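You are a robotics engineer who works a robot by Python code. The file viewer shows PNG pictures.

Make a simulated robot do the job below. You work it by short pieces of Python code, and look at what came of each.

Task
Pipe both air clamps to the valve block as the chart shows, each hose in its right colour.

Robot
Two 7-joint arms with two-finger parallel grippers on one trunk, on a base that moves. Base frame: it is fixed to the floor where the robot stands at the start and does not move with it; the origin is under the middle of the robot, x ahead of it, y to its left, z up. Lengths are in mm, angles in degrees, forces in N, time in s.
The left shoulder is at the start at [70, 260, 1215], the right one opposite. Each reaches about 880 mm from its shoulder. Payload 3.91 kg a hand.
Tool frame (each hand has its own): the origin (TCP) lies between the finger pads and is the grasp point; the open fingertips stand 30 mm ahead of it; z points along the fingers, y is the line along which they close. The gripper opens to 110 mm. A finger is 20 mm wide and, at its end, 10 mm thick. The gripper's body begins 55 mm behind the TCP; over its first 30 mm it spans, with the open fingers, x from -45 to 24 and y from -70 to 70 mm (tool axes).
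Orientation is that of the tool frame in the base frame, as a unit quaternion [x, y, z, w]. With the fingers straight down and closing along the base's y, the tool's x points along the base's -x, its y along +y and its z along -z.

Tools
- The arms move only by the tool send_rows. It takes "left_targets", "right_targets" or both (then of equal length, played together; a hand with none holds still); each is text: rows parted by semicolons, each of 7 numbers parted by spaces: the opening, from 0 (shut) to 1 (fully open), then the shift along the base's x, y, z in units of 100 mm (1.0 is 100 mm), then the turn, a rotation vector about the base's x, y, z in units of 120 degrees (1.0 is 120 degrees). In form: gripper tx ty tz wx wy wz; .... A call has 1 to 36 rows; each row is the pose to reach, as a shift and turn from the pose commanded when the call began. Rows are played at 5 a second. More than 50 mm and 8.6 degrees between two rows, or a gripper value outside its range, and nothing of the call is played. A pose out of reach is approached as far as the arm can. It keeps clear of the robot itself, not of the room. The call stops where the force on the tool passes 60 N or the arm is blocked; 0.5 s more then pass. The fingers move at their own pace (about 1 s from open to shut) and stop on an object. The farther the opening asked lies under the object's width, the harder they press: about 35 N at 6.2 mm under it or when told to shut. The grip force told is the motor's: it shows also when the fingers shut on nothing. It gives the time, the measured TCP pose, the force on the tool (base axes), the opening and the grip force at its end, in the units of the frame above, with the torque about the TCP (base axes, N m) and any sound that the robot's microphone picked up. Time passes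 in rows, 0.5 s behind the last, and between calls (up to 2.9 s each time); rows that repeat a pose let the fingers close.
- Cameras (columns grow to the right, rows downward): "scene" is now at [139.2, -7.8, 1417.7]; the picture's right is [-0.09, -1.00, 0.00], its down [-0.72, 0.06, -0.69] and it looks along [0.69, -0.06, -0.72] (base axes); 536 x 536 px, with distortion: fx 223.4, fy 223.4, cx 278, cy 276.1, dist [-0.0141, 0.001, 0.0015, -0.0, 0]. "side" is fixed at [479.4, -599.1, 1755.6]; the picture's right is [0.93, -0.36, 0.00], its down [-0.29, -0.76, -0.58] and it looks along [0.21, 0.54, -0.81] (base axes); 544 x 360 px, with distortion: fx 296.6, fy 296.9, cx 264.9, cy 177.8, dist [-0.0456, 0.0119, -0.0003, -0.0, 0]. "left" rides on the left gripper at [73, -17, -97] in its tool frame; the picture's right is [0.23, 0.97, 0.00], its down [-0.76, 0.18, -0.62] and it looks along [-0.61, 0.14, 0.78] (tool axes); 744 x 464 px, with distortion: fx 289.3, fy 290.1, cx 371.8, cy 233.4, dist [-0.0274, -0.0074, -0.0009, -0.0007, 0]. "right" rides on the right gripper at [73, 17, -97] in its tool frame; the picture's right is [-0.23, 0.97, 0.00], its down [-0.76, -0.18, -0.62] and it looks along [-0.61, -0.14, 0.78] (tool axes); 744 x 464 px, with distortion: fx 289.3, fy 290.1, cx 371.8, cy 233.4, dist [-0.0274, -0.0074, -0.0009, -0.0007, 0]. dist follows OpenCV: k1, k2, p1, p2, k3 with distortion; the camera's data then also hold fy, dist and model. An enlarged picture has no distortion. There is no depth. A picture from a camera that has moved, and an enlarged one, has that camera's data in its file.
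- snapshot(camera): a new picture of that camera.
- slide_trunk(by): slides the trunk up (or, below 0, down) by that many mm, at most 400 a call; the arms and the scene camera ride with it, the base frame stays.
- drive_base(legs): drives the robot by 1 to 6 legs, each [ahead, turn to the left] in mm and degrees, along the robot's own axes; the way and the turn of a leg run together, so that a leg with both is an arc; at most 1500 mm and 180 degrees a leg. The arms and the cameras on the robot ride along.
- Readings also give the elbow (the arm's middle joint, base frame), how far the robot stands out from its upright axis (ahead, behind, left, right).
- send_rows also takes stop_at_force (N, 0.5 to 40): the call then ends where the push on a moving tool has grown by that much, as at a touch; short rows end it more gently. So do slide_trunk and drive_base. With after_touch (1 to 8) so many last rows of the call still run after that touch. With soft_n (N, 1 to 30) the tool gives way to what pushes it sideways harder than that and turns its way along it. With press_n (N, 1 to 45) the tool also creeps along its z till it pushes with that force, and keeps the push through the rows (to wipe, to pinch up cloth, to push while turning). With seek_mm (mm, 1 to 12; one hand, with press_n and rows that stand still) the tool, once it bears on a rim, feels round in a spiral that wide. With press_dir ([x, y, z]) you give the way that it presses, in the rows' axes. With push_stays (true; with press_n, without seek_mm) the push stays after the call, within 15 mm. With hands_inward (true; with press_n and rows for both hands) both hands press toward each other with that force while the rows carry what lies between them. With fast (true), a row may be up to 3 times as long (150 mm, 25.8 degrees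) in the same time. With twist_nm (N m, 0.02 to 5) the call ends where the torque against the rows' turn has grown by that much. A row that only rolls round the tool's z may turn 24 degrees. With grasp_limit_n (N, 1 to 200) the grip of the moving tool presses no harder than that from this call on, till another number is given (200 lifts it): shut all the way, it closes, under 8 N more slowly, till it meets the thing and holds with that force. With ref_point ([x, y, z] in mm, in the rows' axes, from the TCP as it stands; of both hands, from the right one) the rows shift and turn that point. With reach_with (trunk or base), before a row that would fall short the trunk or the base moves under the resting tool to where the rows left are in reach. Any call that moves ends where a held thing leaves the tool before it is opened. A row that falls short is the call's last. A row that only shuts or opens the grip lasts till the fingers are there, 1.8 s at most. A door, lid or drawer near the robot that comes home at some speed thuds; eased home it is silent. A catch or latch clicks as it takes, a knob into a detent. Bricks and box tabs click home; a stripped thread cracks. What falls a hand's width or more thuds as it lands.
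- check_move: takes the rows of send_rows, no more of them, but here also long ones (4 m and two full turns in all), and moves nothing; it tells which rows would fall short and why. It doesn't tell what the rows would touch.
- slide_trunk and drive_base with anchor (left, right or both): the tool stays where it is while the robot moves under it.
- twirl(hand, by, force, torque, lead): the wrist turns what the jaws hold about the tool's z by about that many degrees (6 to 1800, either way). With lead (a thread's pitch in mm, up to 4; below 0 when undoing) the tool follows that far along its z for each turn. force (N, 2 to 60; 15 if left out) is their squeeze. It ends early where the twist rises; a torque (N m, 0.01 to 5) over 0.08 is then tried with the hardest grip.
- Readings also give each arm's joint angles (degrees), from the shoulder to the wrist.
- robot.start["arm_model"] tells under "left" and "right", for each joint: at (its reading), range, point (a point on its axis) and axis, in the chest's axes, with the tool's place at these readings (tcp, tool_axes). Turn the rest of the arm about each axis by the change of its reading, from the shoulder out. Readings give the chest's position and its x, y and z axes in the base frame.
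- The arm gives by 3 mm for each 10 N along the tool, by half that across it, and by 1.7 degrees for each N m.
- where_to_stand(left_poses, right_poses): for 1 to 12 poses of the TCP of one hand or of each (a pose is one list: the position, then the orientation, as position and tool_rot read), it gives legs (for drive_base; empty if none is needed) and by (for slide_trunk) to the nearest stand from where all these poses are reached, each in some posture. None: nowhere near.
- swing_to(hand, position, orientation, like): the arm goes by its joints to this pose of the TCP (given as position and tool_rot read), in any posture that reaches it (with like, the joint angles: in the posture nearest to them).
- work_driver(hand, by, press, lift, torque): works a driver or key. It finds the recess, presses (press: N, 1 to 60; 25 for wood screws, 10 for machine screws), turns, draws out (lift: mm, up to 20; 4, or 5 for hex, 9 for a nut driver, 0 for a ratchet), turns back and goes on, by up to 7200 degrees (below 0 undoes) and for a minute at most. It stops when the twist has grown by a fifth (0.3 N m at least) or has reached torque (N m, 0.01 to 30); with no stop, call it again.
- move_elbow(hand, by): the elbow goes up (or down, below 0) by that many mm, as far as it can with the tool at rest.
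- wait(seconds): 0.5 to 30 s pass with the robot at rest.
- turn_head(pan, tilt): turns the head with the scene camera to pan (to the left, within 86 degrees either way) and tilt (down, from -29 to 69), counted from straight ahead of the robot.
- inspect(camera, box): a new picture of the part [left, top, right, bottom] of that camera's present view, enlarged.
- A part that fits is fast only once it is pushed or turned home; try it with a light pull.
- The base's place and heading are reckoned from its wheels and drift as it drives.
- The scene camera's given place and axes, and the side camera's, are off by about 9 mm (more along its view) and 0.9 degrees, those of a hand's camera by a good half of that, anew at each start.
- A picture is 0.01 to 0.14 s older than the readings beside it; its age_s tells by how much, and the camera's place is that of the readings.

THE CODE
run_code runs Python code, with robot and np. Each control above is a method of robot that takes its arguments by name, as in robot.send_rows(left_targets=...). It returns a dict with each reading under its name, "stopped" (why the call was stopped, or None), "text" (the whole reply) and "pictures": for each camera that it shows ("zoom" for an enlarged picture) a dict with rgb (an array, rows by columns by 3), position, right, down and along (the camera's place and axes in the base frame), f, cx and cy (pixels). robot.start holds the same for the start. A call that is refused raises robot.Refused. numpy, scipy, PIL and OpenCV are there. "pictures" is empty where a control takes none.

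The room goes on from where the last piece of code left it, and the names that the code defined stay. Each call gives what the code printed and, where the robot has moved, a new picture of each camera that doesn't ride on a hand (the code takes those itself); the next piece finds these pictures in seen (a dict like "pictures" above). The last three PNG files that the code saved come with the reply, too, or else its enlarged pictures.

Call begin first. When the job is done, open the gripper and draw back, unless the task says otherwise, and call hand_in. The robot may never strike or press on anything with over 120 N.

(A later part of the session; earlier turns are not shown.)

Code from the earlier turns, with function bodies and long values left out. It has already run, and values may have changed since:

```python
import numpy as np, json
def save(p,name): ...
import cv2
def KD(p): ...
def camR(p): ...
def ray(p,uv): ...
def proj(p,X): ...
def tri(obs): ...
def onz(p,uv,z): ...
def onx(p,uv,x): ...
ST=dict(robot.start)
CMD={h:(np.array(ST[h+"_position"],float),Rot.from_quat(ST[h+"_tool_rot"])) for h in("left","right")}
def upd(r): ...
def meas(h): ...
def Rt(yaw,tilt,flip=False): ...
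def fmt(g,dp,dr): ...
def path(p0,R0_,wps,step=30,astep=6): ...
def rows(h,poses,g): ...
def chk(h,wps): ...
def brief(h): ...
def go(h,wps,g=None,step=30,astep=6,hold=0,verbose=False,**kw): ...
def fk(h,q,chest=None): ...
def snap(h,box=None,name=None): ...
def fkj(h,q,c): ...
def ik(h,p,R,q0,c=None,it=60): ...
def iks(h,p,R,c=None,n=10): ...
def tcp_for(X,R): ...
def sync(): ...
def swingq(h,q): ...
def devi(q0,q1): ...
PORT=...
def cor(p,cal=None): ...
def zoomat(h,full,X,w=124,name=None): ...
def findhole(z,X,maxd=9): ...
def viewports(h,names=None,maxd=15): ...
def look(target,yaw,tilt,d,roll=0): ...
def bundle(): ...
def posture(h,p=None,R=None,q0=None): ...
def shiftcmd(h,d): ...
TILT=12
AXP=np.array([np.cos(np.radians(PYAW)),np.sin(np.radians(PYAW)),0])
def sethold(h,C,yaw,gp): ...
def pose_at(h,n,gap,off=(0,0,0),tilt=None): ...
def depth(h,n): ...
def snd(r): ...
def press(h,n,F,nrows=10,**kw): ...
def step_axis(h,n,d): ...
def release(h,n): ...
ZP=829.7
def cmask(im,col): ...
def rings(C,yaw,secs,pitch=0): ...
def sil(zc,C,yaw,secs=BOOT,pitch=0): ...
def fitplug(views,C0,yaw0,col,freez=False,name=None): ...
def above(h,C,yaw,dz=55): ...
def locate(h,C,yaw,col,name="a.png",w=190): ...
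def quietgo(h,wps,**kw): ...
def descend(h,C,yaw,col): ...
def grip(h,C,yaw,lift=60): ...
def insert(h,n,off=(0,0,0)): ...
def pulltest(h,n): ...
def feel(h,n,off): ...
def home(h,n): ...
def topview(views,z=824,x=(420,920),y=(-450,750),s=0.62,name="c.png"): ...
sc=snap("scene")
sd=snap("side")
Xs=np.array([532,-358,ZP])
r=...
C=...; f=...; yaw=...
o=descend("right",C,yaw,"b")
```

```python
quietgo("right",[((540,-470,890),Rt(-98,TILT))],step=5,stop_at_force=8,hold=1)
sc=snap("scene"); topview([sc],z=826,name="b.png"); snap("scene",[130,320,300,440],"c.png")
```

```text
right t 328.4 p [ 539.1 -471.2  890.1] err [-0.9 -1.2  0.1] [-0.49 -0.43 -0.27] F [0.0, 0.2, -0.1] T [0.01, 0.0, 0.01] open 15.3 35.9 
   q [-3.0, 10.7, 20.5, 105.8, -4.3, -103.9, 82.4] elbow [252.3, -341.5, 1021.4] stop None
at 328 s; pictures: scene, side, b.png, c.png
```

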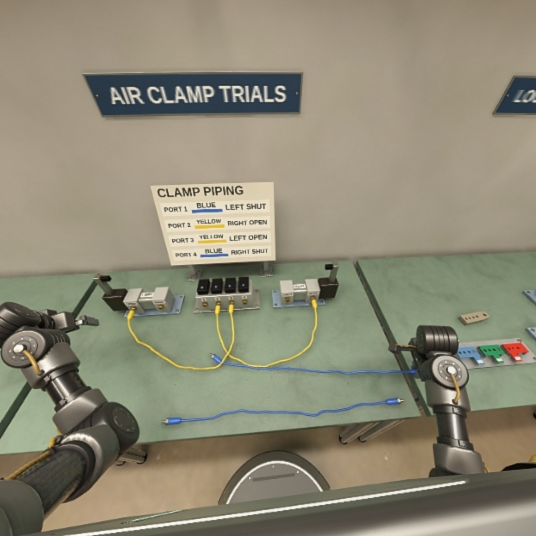

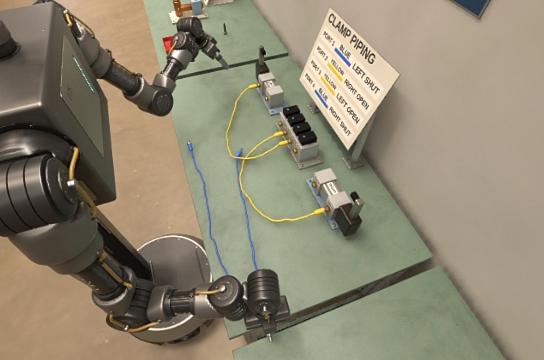

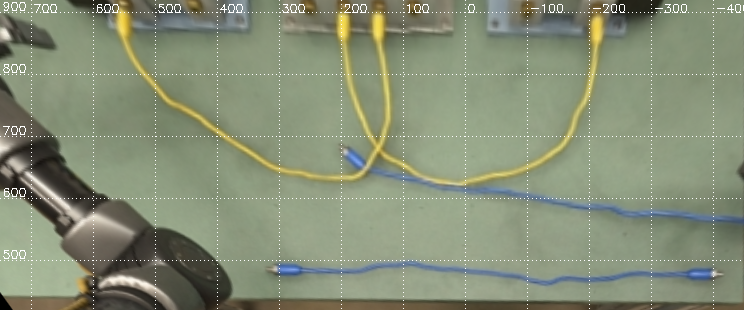

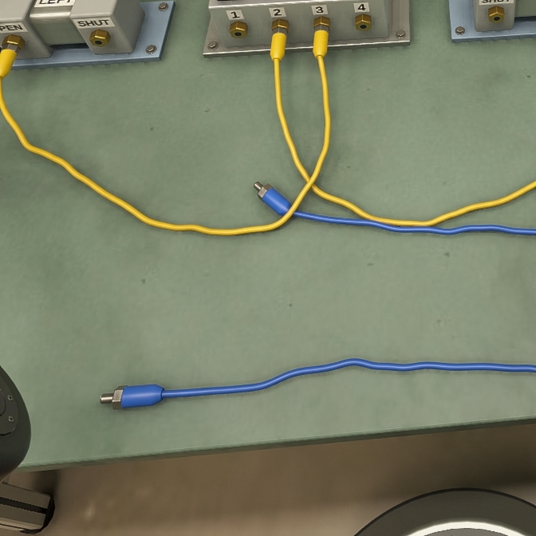

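```python
h="left"
r=chk(h,[((660,330,950),Rt(-40,15)),((635,260,910),Rt(-80,8)),((632,240,851),Rt(-85,2)),((632,240,905),Rt(-85,8)),((615,350,900),Rt(-70,8)),((615,350,853),Rt(-70,2))])
if "every row" in r["text"]:
    quietgo(h,[((660,330,950),Rt(-40,15)),((635,260,910),Rt(-80,8))],g=0.3,hold=3)
    f=snap("left",name="b.png"); topview([f],x=(520,840),y=(20,420),s=1.8,name="a.png")
```

```text
every row is in reach
left t 332.7 p [631.4 257.8 911.2] err [-3.6 -2.2  1.2] [0.34 0.1  0.24] F [-0.1, 0.8, 0.3] T [-0.02, 0.02, -0.02] open 32.7 0.1 
   q [10.4, -10.3, 18.4, 101.6, -15.8, -110.1, -81.4] elbow [341.1, 200.7, 1025.6] stop None
at 333 s; pictures: scene, side, b.png, a.png
```

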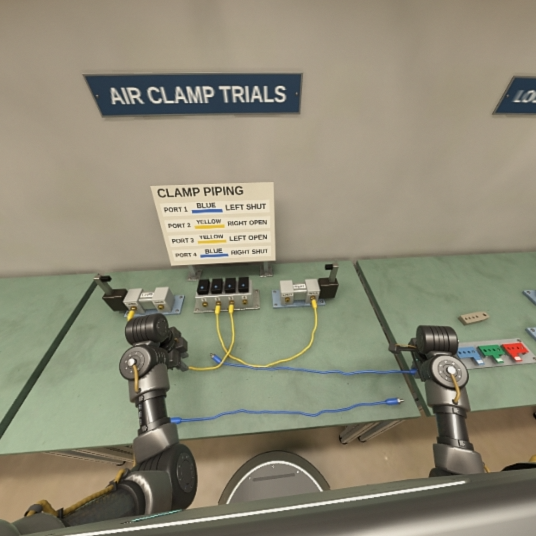

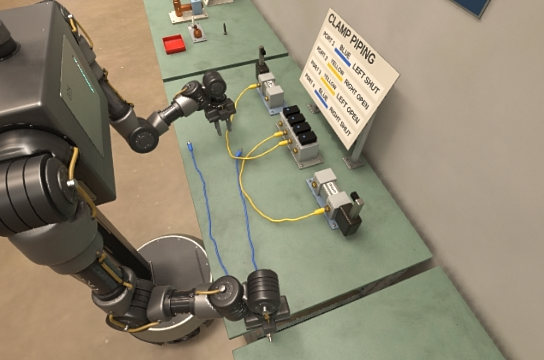

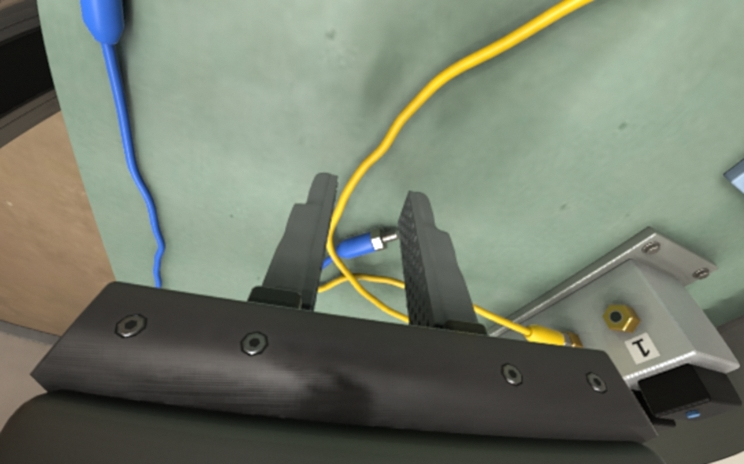

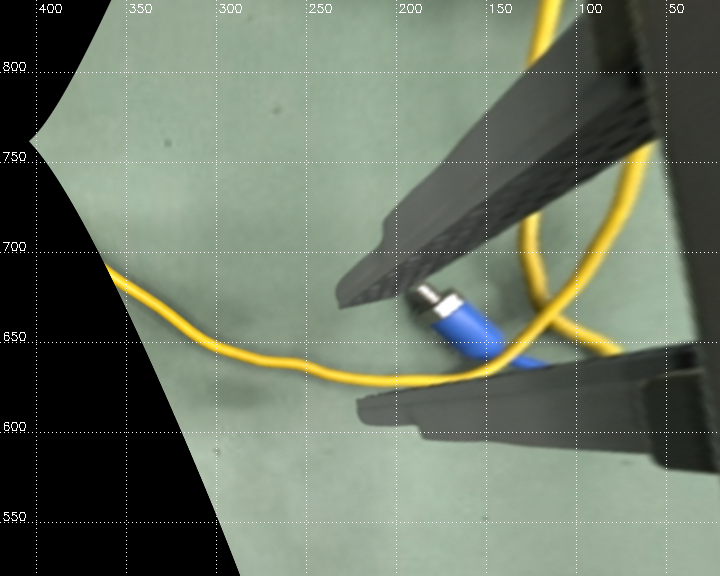

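```python
def grabhose(h,p,yaw,tilt=2):
    R=Rt(yaw,tilt); p=np.array([p[0],p[1],851.])
    quietgo(h,[(p+[0,0,30],R),(p+[0,0,8],R)],g=0.26,step=12,hold=2)
    r=quietgo(h,[(p+[0,0,-6],R)],step=1,stop_at_force=3.5)
    if meas(h)[0][2]>853.5: print("landed high"); return False
    quietgo(h,[(CMD[h][0]+[0,0,0.8],None)],hold=1)
    quietgo(h,[(None,None)],g=0,hold=5,grasp_limit_n=10)
    snap(h,[250,90,490,290],"a.png"); return 3.5<ST[h+"_opening"]<8
if grabhose("left",(637,251),-100):
    quietgo(h,[(CMD[h][0]+[0,0,40],Rt(-95,5))],step=5,stop_at_force=5)
    snap("scene",[130,290,300,420],"b.png")
    quietgo(h,[((645,305,890),Rt(-60,5))],step=5,astep=3,stop_at_force=5,hold=1)
    snap("scene",[130,290,300,420],"c.png")
```

```text
left t 334.4 p [634.8 250.  857.1] err [-2.2 -1.  -1.9] [ 0.6  -0.15  0.02] F [0.4, -1.4, -0.8] T [-0.01, 0.0, 0.02] open 28.9 0.1 
   q [9.0, -4.6, 10.0, 91.9, -23.5, -101.5, -85.9] elbow [329.8, 237.4, 1023.3] stop None
left t 337.0 p [634.4 251.4 850.7] err [0. 0. 0.] [0. 0. 0.] F [-0.2, 0.7, 0.9] T [0.03, 0.01, -0.02] open 28.9 0.1 
   q [9.0, -4.1, 9.6, 90.5, -23.5, -100.0, -85.5] elbow [330.6, 237.9, 1021.8] stop stopped in row 11 (left hand): the force on the tool changed by as much as was asked; the commanded pose now lies on the row's line, as far along as the tool got
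  >> stopped in row 11 (left hand): the force on the tool changed by as much as was asked; the commanded pose now lies on the row's line, as far along as the tool got
left t 337.5 p [634.4 251.5 851.4] err [ 0.   0.1 -0.1] [-0.09 -0.07  0.  ] F [0.5, 0.1, 0.5] T [0.0, -0.01, 0.0] open 28.9 0.2 
   q [8.8, -4.2, 9.7, 90.9, -23.6, -100.2, -85.6] elbow [330.9, 236.2, 1026.8] stop None
left t 340.5 p [634.9 250.1 851.2] err [ 0.5 -1.3 -0.3] [0. 0. 0.] F [0.5, -0.6, 0.5] T [0.05, 0.03, -0.04] open 5.7 12.2 
   q [9.0, -4.1, 9.6, 90.7, -23.6, -100.2, -85.6] elbow [329.5, 238.9, 1019.3] stop None
left t 342.6 p [634.4 250.6 891.1] err [ 0.  -0.8 -0.4] [-0.18  0.13  0.29] F [-0.6, 0.5, 0.5] T [0.01, 0.02, -0.02] open 5.7 12.0 
   q [10.4, -9.0, 16.2, 97.3, -21.8, -108.0, -88.2] elbow [341.1, 210.9, 1028.3] stop None
left t 345.5 p [646.5 304.3 889.5] err [ 1.5 -0.7 -0.5] [-0.4  -0.19  0.04] F [0.5, 1.0, 0.1] T [0.01, 0.06, 0.0] open 5.7 12.5 
   q [11.0, -4.8, 18.0, 96.4, -10.5, -104.6, -66.9] elbow [344.3, 237.8, 1027.8] stop None
at 345 s; pictures: scene, side, a.png, b.png, c.png
```

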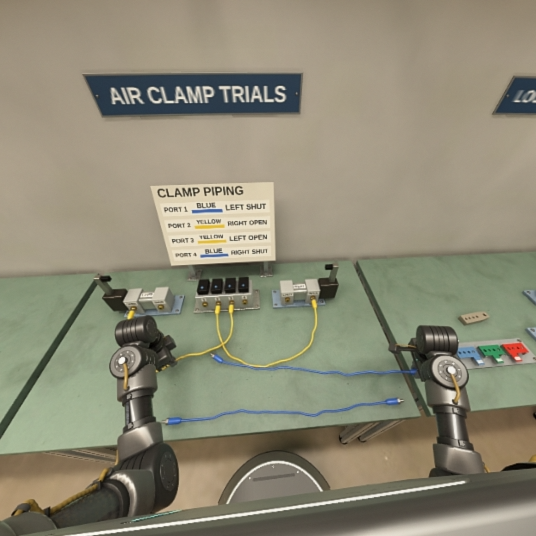

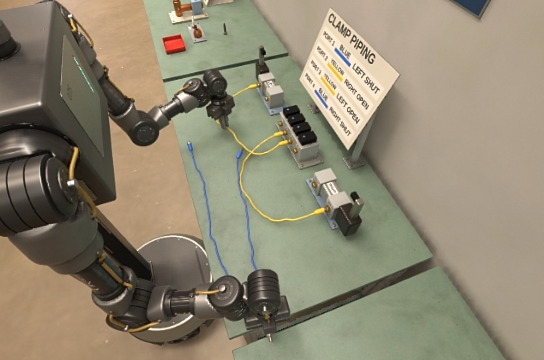

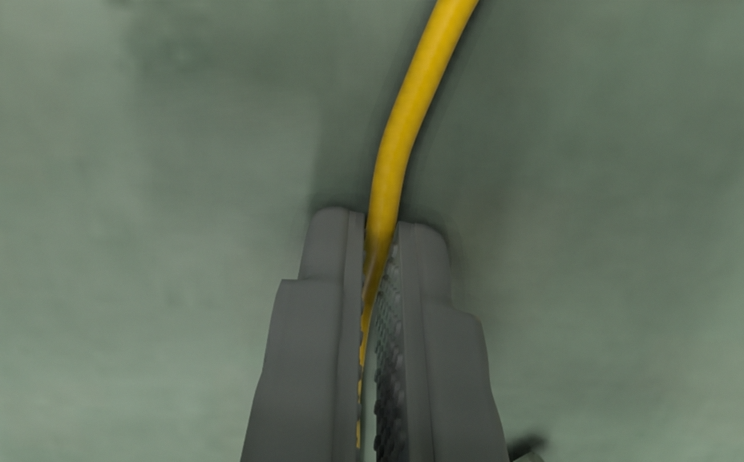

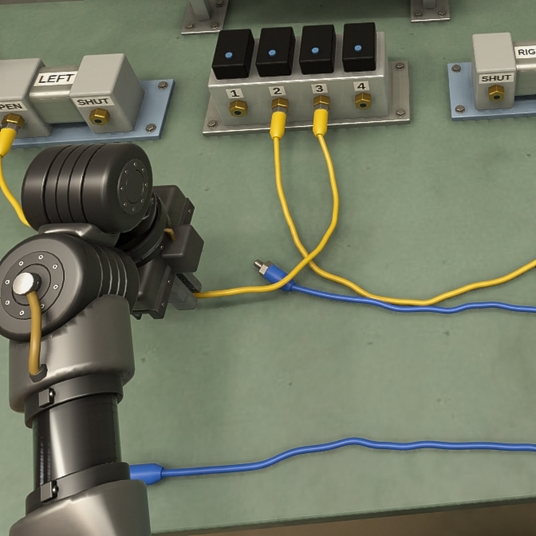

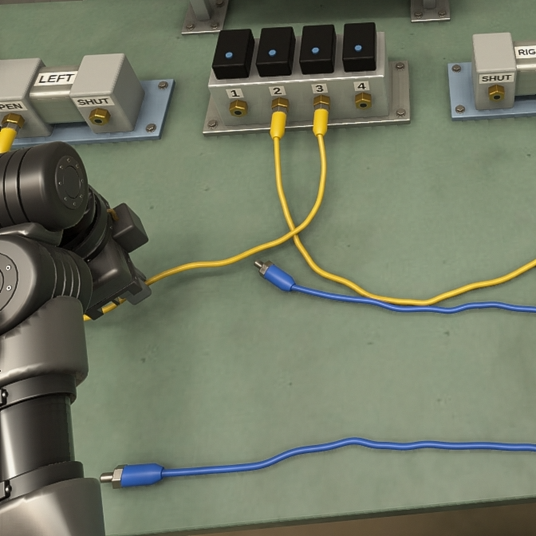

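```python
quietgo(h,[((650,325,885),Rt(-55,5))],step=4,astep=3,stop_at_force=4)
quietgo(h,[((CMD[h][0][0],CMD[h][0][1],853),Rt(-55,2))],step=5,hold=1)
quietgo(h,[(None,None)],g=0.26,hold=3)
quietgo(h,[((650,325,895),Rt(-55,8))],step=12,grasp_limit_n=200)
r=chk(h,[((660,260,930),Rt(0,TILT)),above("left",(660,167),48,50),above("left",(660,167),48,0),((740,100,930),Rt(20,TILT)),((830,69,897),Rt(0,TILT))])
quietgo(h,[((660,260,930),Rt(0,TILT)),above("left",(660,167),48,50)],g=0.3,hold=3)
C,yaw,f=locate("left",(660,167,ZP),48,"b",w=220); save(f,"b.png"); topview([f],x=(560,840),y=(0,340),s=2,name="c.png")
```

```text
left t 347.1 p [650.6 325.2 884.6] err [ 0.6  0.2 -0.4] [-0.3   0.12 -0.09] F [0.0, -1.1, -0.8] T [-0.01, -0.01, -0.02] open 5.8 12.2 
   q [11.9, -3.5, 19.7, 94.3, -9.0, -103.4, -65.2] elbow [347.5, 248.2, 1024.6] stop None
left t 348.9 p [651.4 325.3 853.5] err [1.4 0.3 0.5] [-0.44 -0.61  0.08] F [-0.5, 0.2, -0.2] T [0.01, 0.01, -0.03] open 5.7 12.2 
   q [11.0, -0.8, 15.4, 88.6, -8.7, -98.1, -61.3] elbow [343.3, 261.7, 1024.8] stop None
left t 350.3 p [651.8 325.1 853.5] err [1.8 0.1 0.5] [-0.28 -0.05  0.07] F [0.4, 0.0, -0.4] T [0.01, 0.02, -0.01] open 28.7 0.5 
   q [11.3, -0.7, 15.2, 88.2, -8.7, -98.5, -61.1] elbow [344.1, 265.0, 1025.3] stop None
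left t 351.5 p [650.8 322.5 894.4] err [ 0.8 -2.5 -0.6] [0.06 0.08 0.07] F [-0.8, 0.7, 0.8] T [-0.02, 0.03, -0.02] open 28.7 0.4 
   q [12.6, -5.8, 23.5, 96.3, -9.5, -104.1, -67.8] elbow [352.1, 233.2, 1027.0] stop None
left hand would fall short: row 1, 2 (row 1: the arm would meet the robot's body; short by 23.0 mm and 17.0 degrees; another posture of the arm reaches the last pose; with reach_with the robot looks for a place from which the rows are in reach)
left t 353.3 p [658.  278.7 919.7] err [  1.34 115.41  17.7 ] [  0.33   1.01 -64.35] F [0.2, -0.6, 0.0] T [0.01, 0.02, -0.03] open 32.9 0.0 
   q [8.1, -2.0, 5.6, 103.9, 4.0, -101.4, -25.7] elbow [328.0, 248.5, 1020.0] stop None
  >> left hand out of reach, approached as far as the arm can: row 8 (row 8: the arm would meet the robot's body; short by 8.0 mm and 6.0 degrees)
plug [658.36 166.76 829.7 ] yaw 51.9 mis 0.111
at 353 s; pictures: scene, side, a.png, b.png, c.png
```

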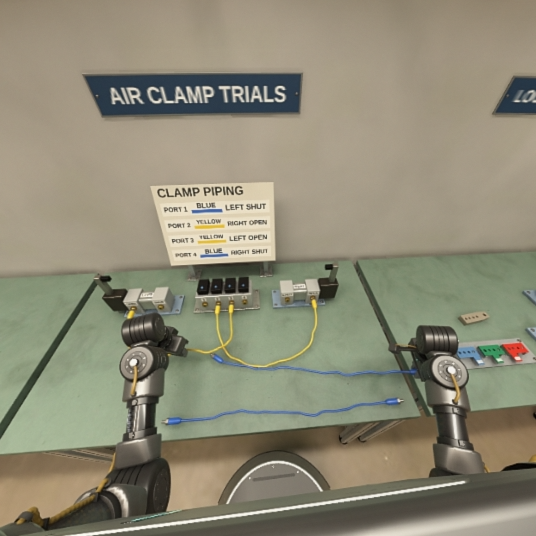

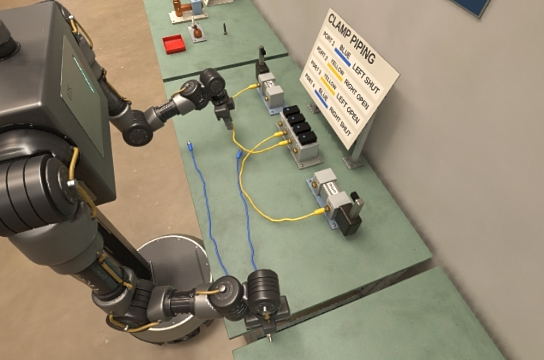

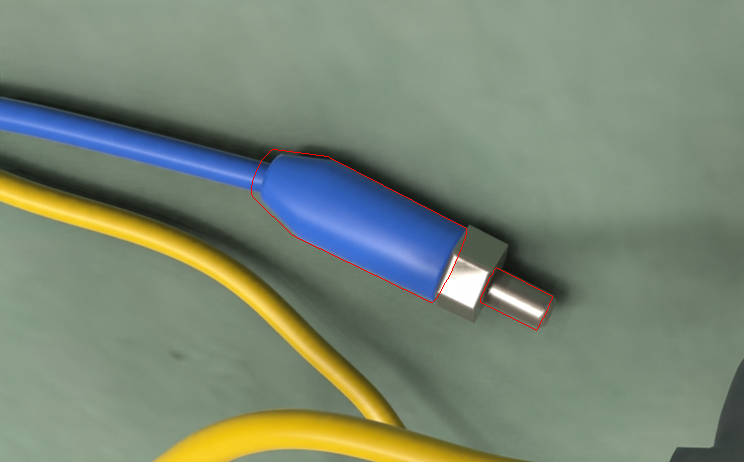

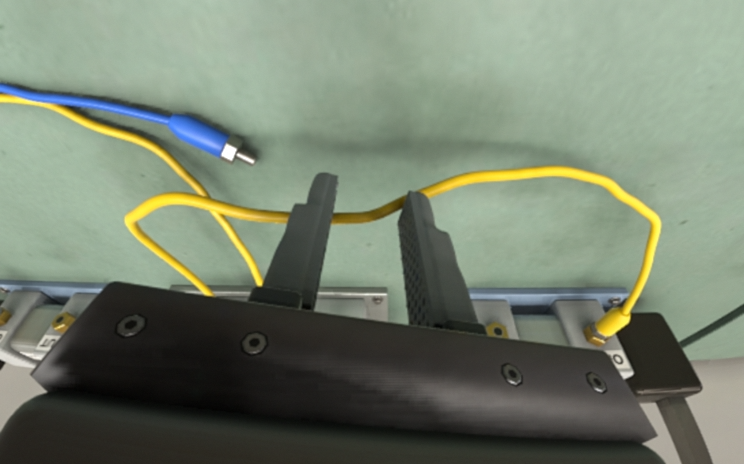

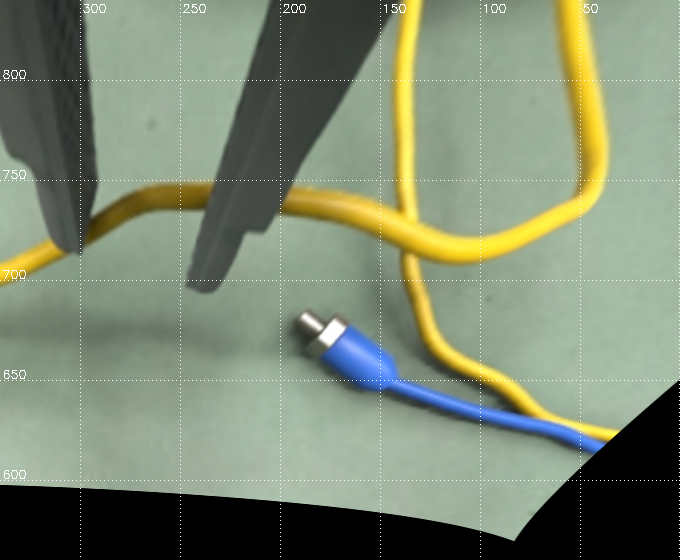

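```python
CMD["left"]=meas("left")
_go=go
def go(h,wps,**kw):
    r=_go(h,wps,**kw)
    if "out of reach" in r["text"]:
        CMD[h]=meas(h); raise RuntimeError("fell short: "+r["text"].split("\n")[-1])
    return r
for dz in(50,0):
    p,R=above("left",(658,167),52,dz)
    for q0 in([20,20,-40,90,40,-100,50],[40,25,-70,90,40,-100,80]):
        q,e,m=ik("left",p,R,q0,it=12);print(dz,q.round(),round(e,1),round(m),fkj("left",q,np.array(ST["chest position"]))[3][3].round())
r=upd(robot.move_elbow(hand="left",by=25)); brief("left"); snd(r)
```

```text
50 [  20.   10.  -44.   95.   34. -105.   60.] 0.0 10 [ 388.  305. 1043.]
50 [  19.   10.  -44.   95.   33. -105.   60.] 0.0 10 [ 387.  304. 1042.]
0 [ 16.   6. -41.  86.  36. -96.  55.] 0.0 19 [ 370.  281. 1033.]
0 [ 16.   6. -40.  86.  33. -96.  57.] 0.0 19 [ 369.  282. 1033.]
left t 354.9 p [658.  279.1 919.2] err [ 0.   0.4 -0.5] [ 0.1  -0.13  0.01] F [0.2, 0.8, -0.9] T [-0.01, -0.01, 0.01] open 32.9 0.0 
   q [16.2, 14.4, -28.2, 98.1, 75.6, -108.0, -63.0] elbow [371.1, 339.9, 1042.9] stop None
at 355 s; pictures: scene, side
```

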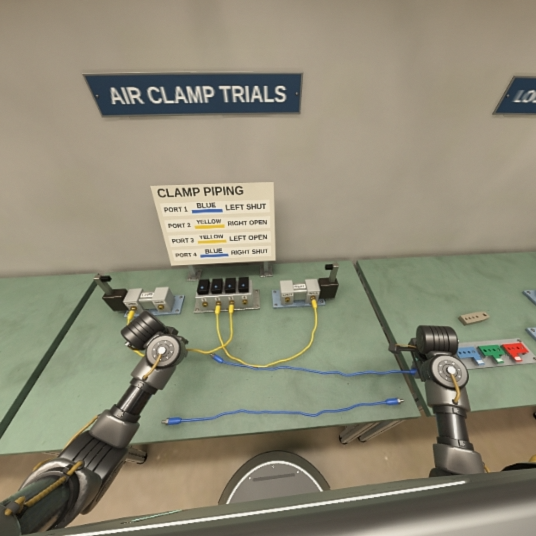

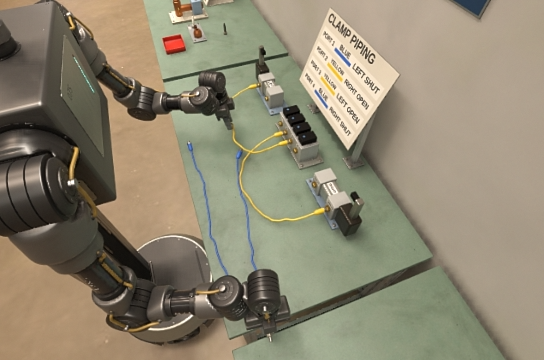

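```python
def hosepts(v,col,box=None):
    m=cmask(v["rgb"],col); dt=cv2.distanceTransform(m,cv2.DIST_L2,3); rid=(dt>=cv2.dilate(dt,np.ones((3,3)))-0.3)&(m>0)
    ys,xs=np.nonzero(rid); return np.c_[xs,ys]
f1=snap("left")
h="left"
r=chk(h,[((670,230,935),Rt(10,TILT)),above("left",(658,167),52,65),above("left",(658,167),52,0),above("left",(658,167),52,70),((740,80,935),Rt(20,TILT)),((830,69,897),Rt(0,TILT))])
if "every row" in r["text"]:
    quietgo(h,[((670,230,935),Rt(10,TILT)),above("left",(658,167),52,65)],hold=3)
    f2=snap("left",name="b.png")
    # space carving of the yellow hoses
    sd=snap("side",[215,110,305,170]); 
    g=np.mgrid[620:830:2,80:360:2,820:910:2].reshape(3,-1).T.astype(float); ok=np.ones(len(g),bool)
    for v in(f1,f2):
        uv=proj(cor(v),g).round().astype(int); m=cv2.dilate(cmask(v["rgb"],"y"),np.ones((3,3),np.uint8))
        ins=(uv[:,0]>=0)&(uv[:,0]<744)&(uv[:,1]>=0)&(uv[:,1]<464); ok&=ins; ok[ins]&=m[uv[ins,1],uv[ins,0]]>0
    G=g[ok]
    for y0 in range(100,340,20):
        s=G[(G[:,1]>=y0)&(G[:,1]<y0+4)&(G[:,0]<740)]
        if len(s): print(y0,len(s),s.min(0),s.max(0))
```

```text
left hand would fall short: row 1, 2, 3, 4, 5, 6 (row 1: the arm would meet the robot's body; short by 51.0 mm and 26.0 degrees; another posture of the arm reaches the last pose; with reach_with the robot looks for a place from which the rows are in reach)
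at 355 s; pictures: scene, side
```

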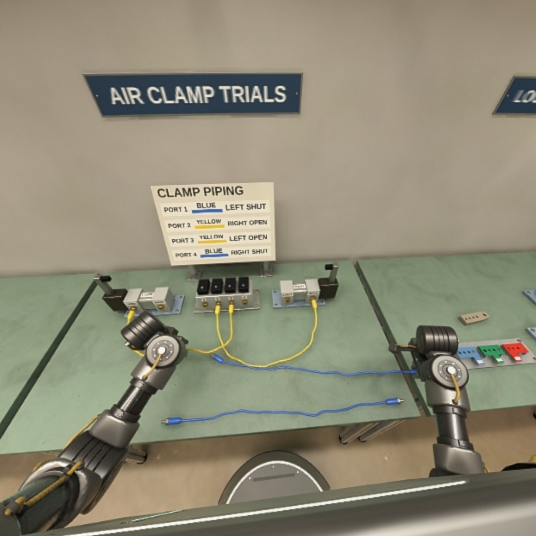

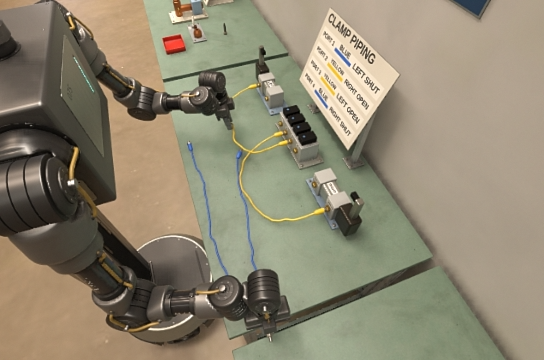

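```python
w=[((690,270,935),Rt(-15,28)),((690,220,935),Rt(25,26)),above("left",(658,167),52,65)]
r=chk(h,w+[above("left",(658,167),52,0),above("left",(658,167),52,70),((740,80,935),Rt(20,18)),((830,69,897),Rt(0,TILT))])
if "every row" in r["text"]:
    quietgo(h,w,hold=3)
    f2=snap("left",name="b.png")
    g=np.mgrid[620:830:2,80:360:2,820:910:2].reshape(3,-1).T.astype(float); ok=np.ones(len(g),bool)
    for v in(f1,f2):
        uv=proj(cor(v),g).round().astype(int); m=cv2.dilate(cmask(v["rgb"],"y"),np.ones((3,3),np.uint8))
        ins=(uv[:,0]>=0)&(uv[:,0]<744)&(uv[:,1]>=0)&(uv[:,1]<464); ok&=ins; ok[ins]&=m[uv[ins,1],uv[ins,0]]>0
    G=g[ok]
    for y0 in range(100,340,20):
        s=G[(G[:,1]>=y0)&(G[:,1]<y0+4)&(G[:,0]<740)]
        if len(s): print(y0,len(s),s.min(0),s.max(0))
```

```text
every row is in reach
Traceback (most recent call last):
  File "code59", line 5, in <module>
    quietgo(h,w,hold=3)
    ~~~~~~~^^^^^^^^^^^^
  File "code28", line 5, in quietgo
    with contextlib.redirect_stdout(b): r=go(h,wps,**kw)
                                          ~~^^^^^^^^^^^^
  File "code57", line 7, in go
    CMD[h]=meas(h); raise RuntimeError("fell short: "+r["text"].split("\n")[-1])
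                    ^^^^^^^^^^^^^^^^^^^^^^^^^^^^^^^^^^^^^^^^^^^^^^^^^^^^^^^^^^^^
RuntimeError: fell short: head pan, tilt: [-5.1, 46.1]
at 356 s; pictures: scene, side
```

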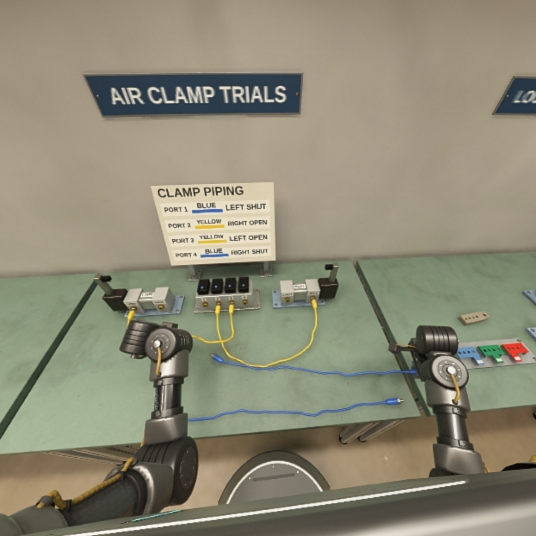

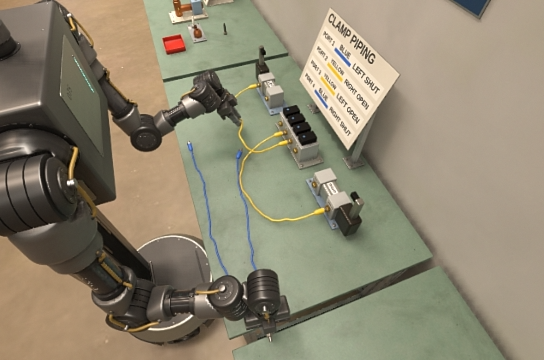

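```python
brief("left"); print([l for l in ST["text"].split("\n") if "reach" in l])
f=snap("left",name="a.png"); snap("side",[195,85,295,165],"b.png"); snap("scene",[110,280,260,390],"c.png")
```

```text
left t 356.4 p [687.6 268.2 934.6] err [0. 0. 0.] [0. 0. 0.] F [-0.4, -0.2, 0.3] T [-0.03, 0.01, 0.0] open 32.9 0.0 
   q [13.1, -9.4, 3.2, 102.5, 68.3, -87.7, -85.8] elbow [356.5, 198.5, 1036.1] stop None
["left hand out of reach, approached as far as the arm can: row 4 (row 4: the arm would meet the robot's body; short by 6.0 mm and 4.0 degrees)"]
at 356 s; pictures: a.png, b.png, c.png
```

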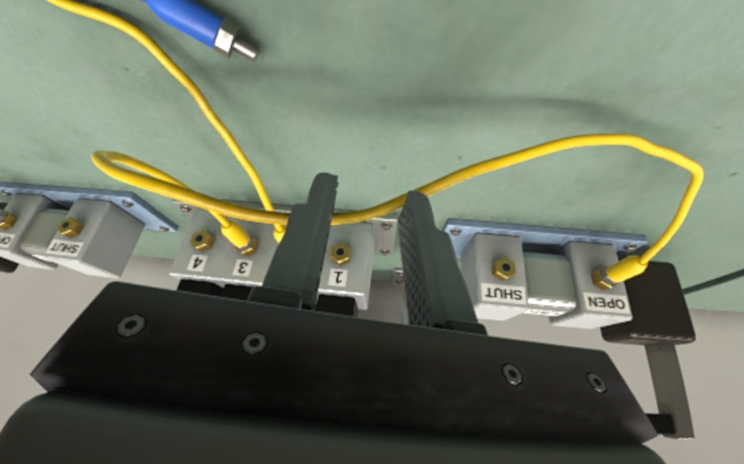

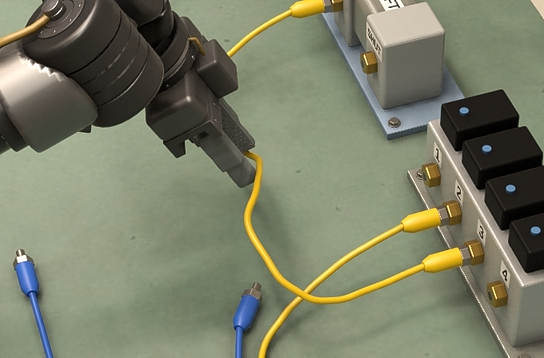

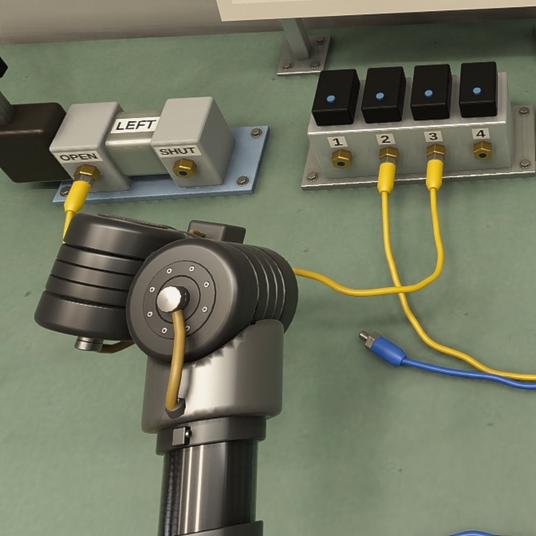

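```python
snap("left",[320,150,470,260],"a.png"); snap("side",[220,105,265,140],"b.png")
```

```text
at 356 s; pictures: a.png, b.png
```

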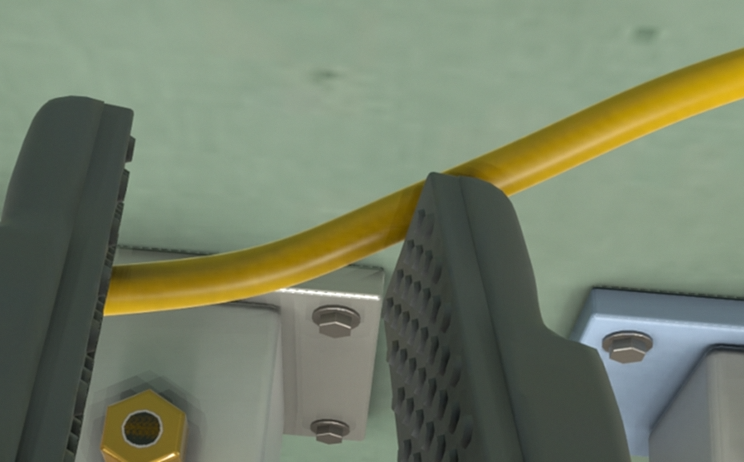

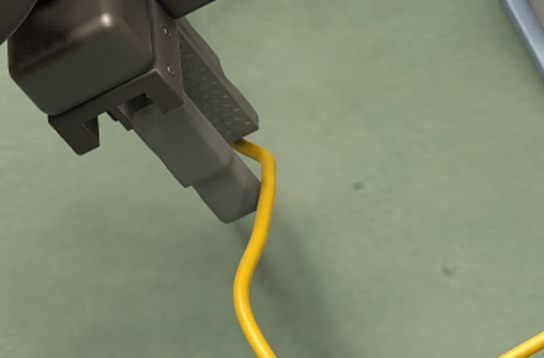

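```python
w=[((675,300,905),Rt(-45,10)),((660,320,870),Rt(-65,0))]
r=chk(h,w)
if "every row" in r["text"]:
    quietgo(h,w[:1],step=8,astep=4)
    quietgo(h,w[1:],step=8,astep=4,g=0.6,hold=3)
f=snap("left",name="a.png"); snap("side",[195,85,295,165],"b.png")
```

```text
every row is in reach
left t 358.6 p [675.5 300.5 905.6] err [0.5 0.5 0.6] [-0.06  0.34  0.03] F [-1.2, 0.3, -0.9] T [-0.01, -0.02, 0.01] open 32.9 0.3 
   q [15.7, 4.4, -5.2, 91.4, 53.6, -105.3, -92.5] elbow [375.2, 286.4, 1038.8] stop None
left t 360.6 p [658.5 320.8 870.3] err [-1.5  0.8  0.3] [-0.32 -0.07  0.07] F [0.1, -0.4, -0.3] T [0.01, 0.0, -0.02] open 65.6 0.4 
   q [14.5, 7.0, -7.9, 86.0, 43.8, -103.1, -101.9] elbow [364.9, 300.8, 1035.8] stop None
at 361 s; pictures: scene, side, a.png, b.png
```

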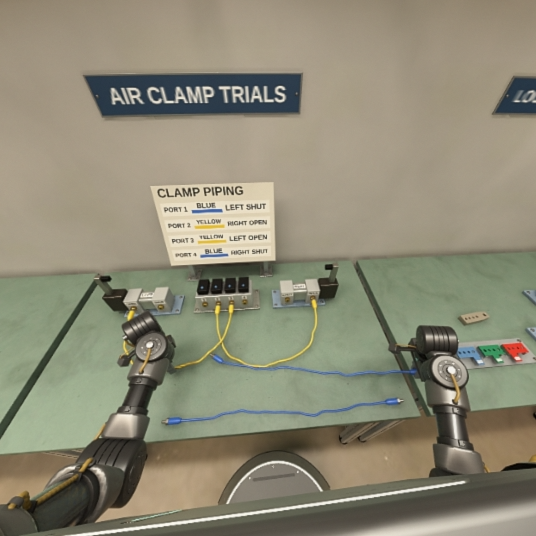

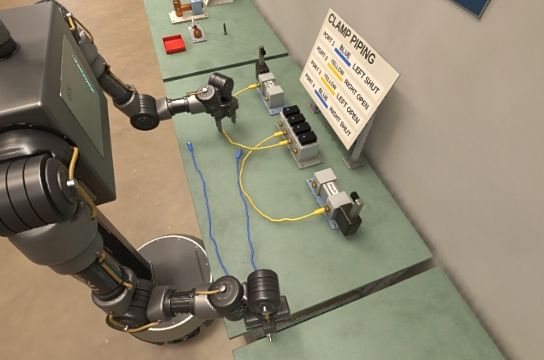

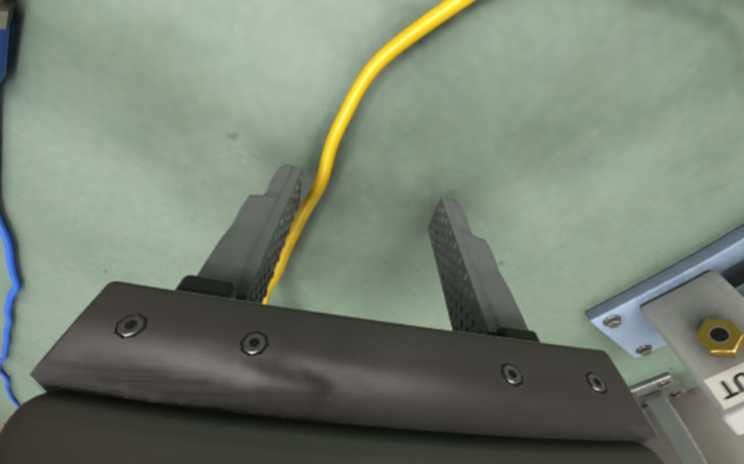

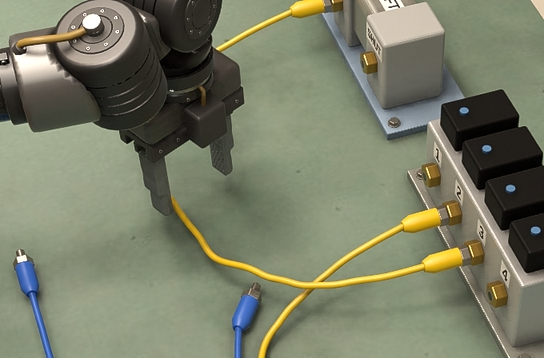

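```python
quietgo(h,[((660-18,320-8,862),None)],step=4,hold=3,g=0.7)
f=snap("left",name="a.png"); snap("side",[195,85,295,165],"b.png")
```

```text
left t 362.5 p [642.  312.7 862.2] err [0.  0.7 0.2] [-0.32 -0.07  0.07] F [0.2, -0.3, -0.2] T [-0.02, 0.0, 0.04] open 76.6 0.0 
   q [11.8, 6.8, -8.9, 88.4, 44.2, -102.5, -101.0] elbow [350.2, 299.2, 1028.6] stop None
at 363 s; pictures: scene, side, a.png, b.png
```

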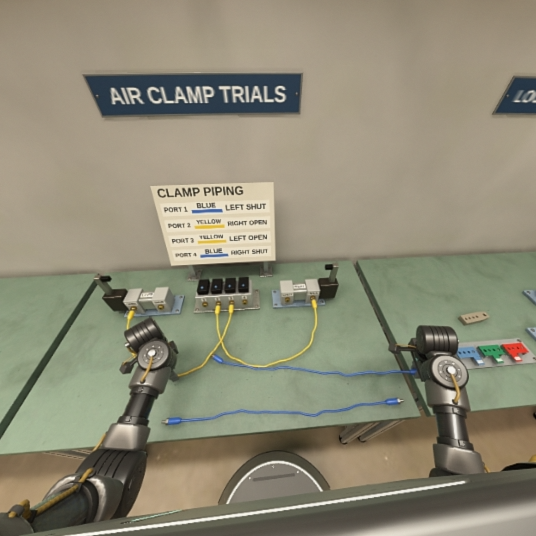

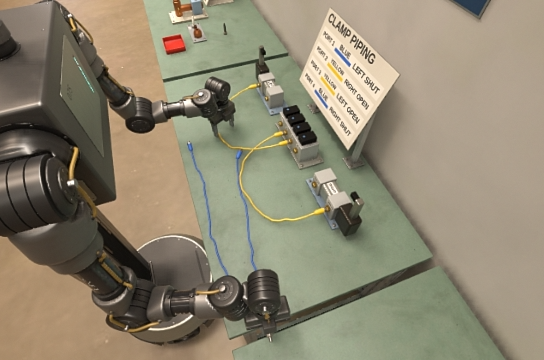

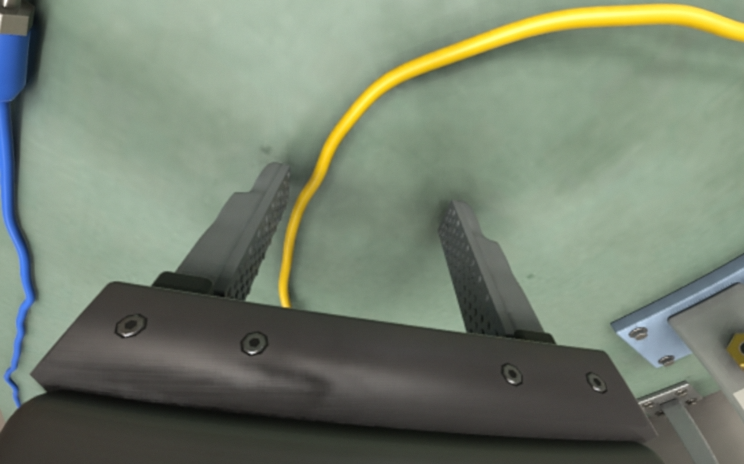

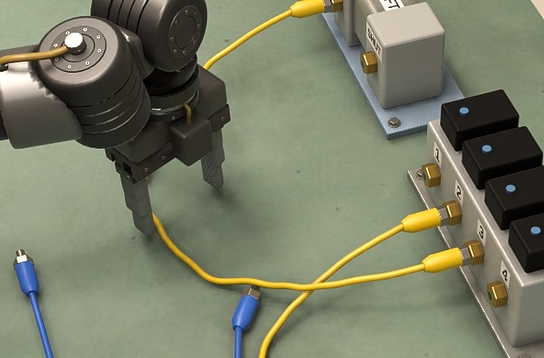

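```python
quietgo(h,[((634,308,862),None),((640,312,905),Rt(-65,5))],step=6,hold=2)
f=snap("left",name="a.png"); snap("side",[195,85,295,165],"b.png")
```

```text
left t 365.0 p [639.1 312.2 903.1] err [-0.9  0.2 -1.9] [-0.39 -0.05  0.19] F [0.3, 0.6, -0.5] T [-0.04, -0.01, -0.01] open 76.6 0.1 
   q [11.7, 8.7, -8.0, 96.6, 46.6, -110.5, -102.9] elbow [348.0, 312.7, 1029.8] stop None
at 365 s; pictures: scene, side, a.png, b.png
```

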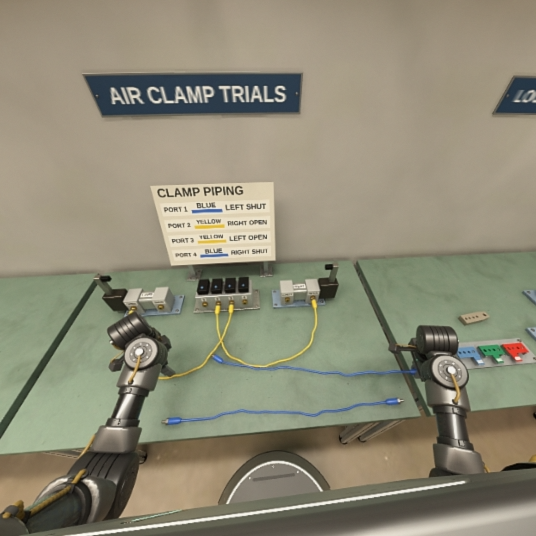

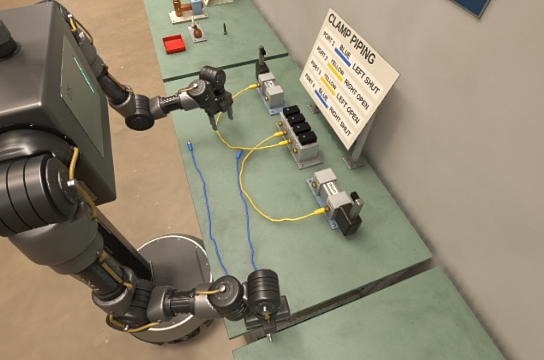

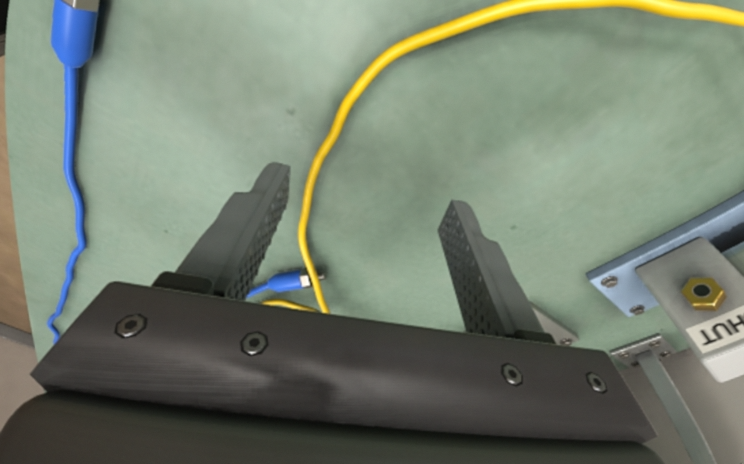

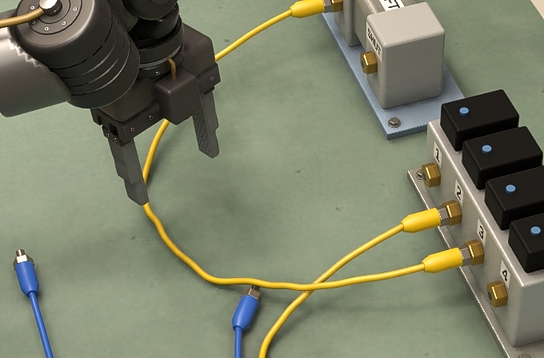

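```python
quietgo(h,[((700,320,960),Rt(-55,20))],g=0.3)
posture("left",(720,250,960),Rt(-10,25),q0=[20,10,-25,95,0,-90,0])
quietgo(h,[((700,215,935),Rt(0,22))],hold=3)
f1=snap("left",name="a.png")
w=[((690,190,935),Rt(30,22)),above("left",(658,167),52,65)]
r=chk(h,w+[above("left",(658,167),52,0),above("left",(658,167),52,70),((740,80,935),Rt(20,18)),((830,69,897),Rt(0,TILT))])
if "every row" in r["text"]:
    quietgo(h,w,hold=3)
    f2=snap("left",name="b.png"); topview([f2],x=(580,780),y=(60,280),s=3,name="c.png")
    g=np.mgrid[620:830:2,80:360:2,820:910:2].reshape(3,-1).T.astype(float); ok=np.ones(len(g),bool)
    for v in(f1,f2):
        uv=proj(cor(v),g).round().astype(int); m=cv2.dilate(cmask(v["rgb"],"y"),np.ones((3,3),np.uint8))
        ins=(uv[:,0]>=0)&(uv[:,0]<744)&(uv[:,1]>=0)&(uv[:,1]<464); ok&=ins; ok[ins]&=m[uv[ins,1],uv[ins,0]]>0
    G=g[ok]
    for y0 in range(100,300,10):
        s=G[(G[:,1]>=y0)&(G[:,1]<y0+4)&(G[:,0]<740)]
        if len(s): print(y0,len(s),s.min(0),s.max(0))
```

```text
left t 366.3 p [700.4 318.8 960.5] err [ 0.4 -1.2  0.5] [-0.05  0.19  0.23] F [-0.9, 0.4, 0.2] T [0.02, -0.01, -0.01] open 33.0 0.0 
   q [20.9, 3.4, 5.4, 93.7, 52.8, -113.7, -109.7] elbow [403.9, 284.5, 1047.8] stop None
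ik [ 12.  -4.   1. 104.  18. -91. -29.] 0.0 19
left t 368.5 p [719.6 250.6 960. ] err [-0.4  0.6  0. ] [ 0.02  0.19 -0.1 ] F [0.6, 0.0, 0.7] T [0.02, -0.02, 0.01] open 33.0 0.0 
   q [12.3, -3.9, 0.5, 103.7, 18.5, -91.5, -29.0] elbow [350.9, 233.4, 1029.8] stop None
left t 369.9 p [699.5 213.  935.2] err [-0.5 -2.   0.2] [ 0.18 -0.01  0.27] F [-0.5, 0.2, 0.9] T [0.01, 0.01, 0.0] open 33.0 0.0 
   q [11.0, 4.4, -18.7, 102.4, 26.6, -90.8, -7.4] elbow [342.1, 278.0, 1026.7] stop None
every row is in reach
left t 372.6 p [655.3 162.4 917.9] err [ 0.37 -0.67  0.9 ] [0.12 0.04 0.16] F [0.9, 0.0, 0.3] T [0.0, -0.04, 0.01] open 33.0 0.1 
   q [23.8, 12.4, -52.2, 95.4, 47.4, -109.6, 53.8] elbow [411.6, 316.1, 1055.3] stop None
130 52 [672. 130. 820.] [682. 132. 838.]
140 135 [682. 140. 822.] [738. 142. 906.]
150 375 [698. 150. 830.] [734. 152. 890.]
160 241 [656. 160. 820.] [738. 162. 884.]
170 77 [682. 170. 834.] [704. 172. 854.]
180 92 [672. 180. 828.] [692. 182. 854.]
190 95 [662. 190. 824.] [684. 192. 848.]
200 63 [654. 200. 822.] [672. 202. 840.]
at 373 s; pictures: scene, side, a.png, b.png, c.png
```

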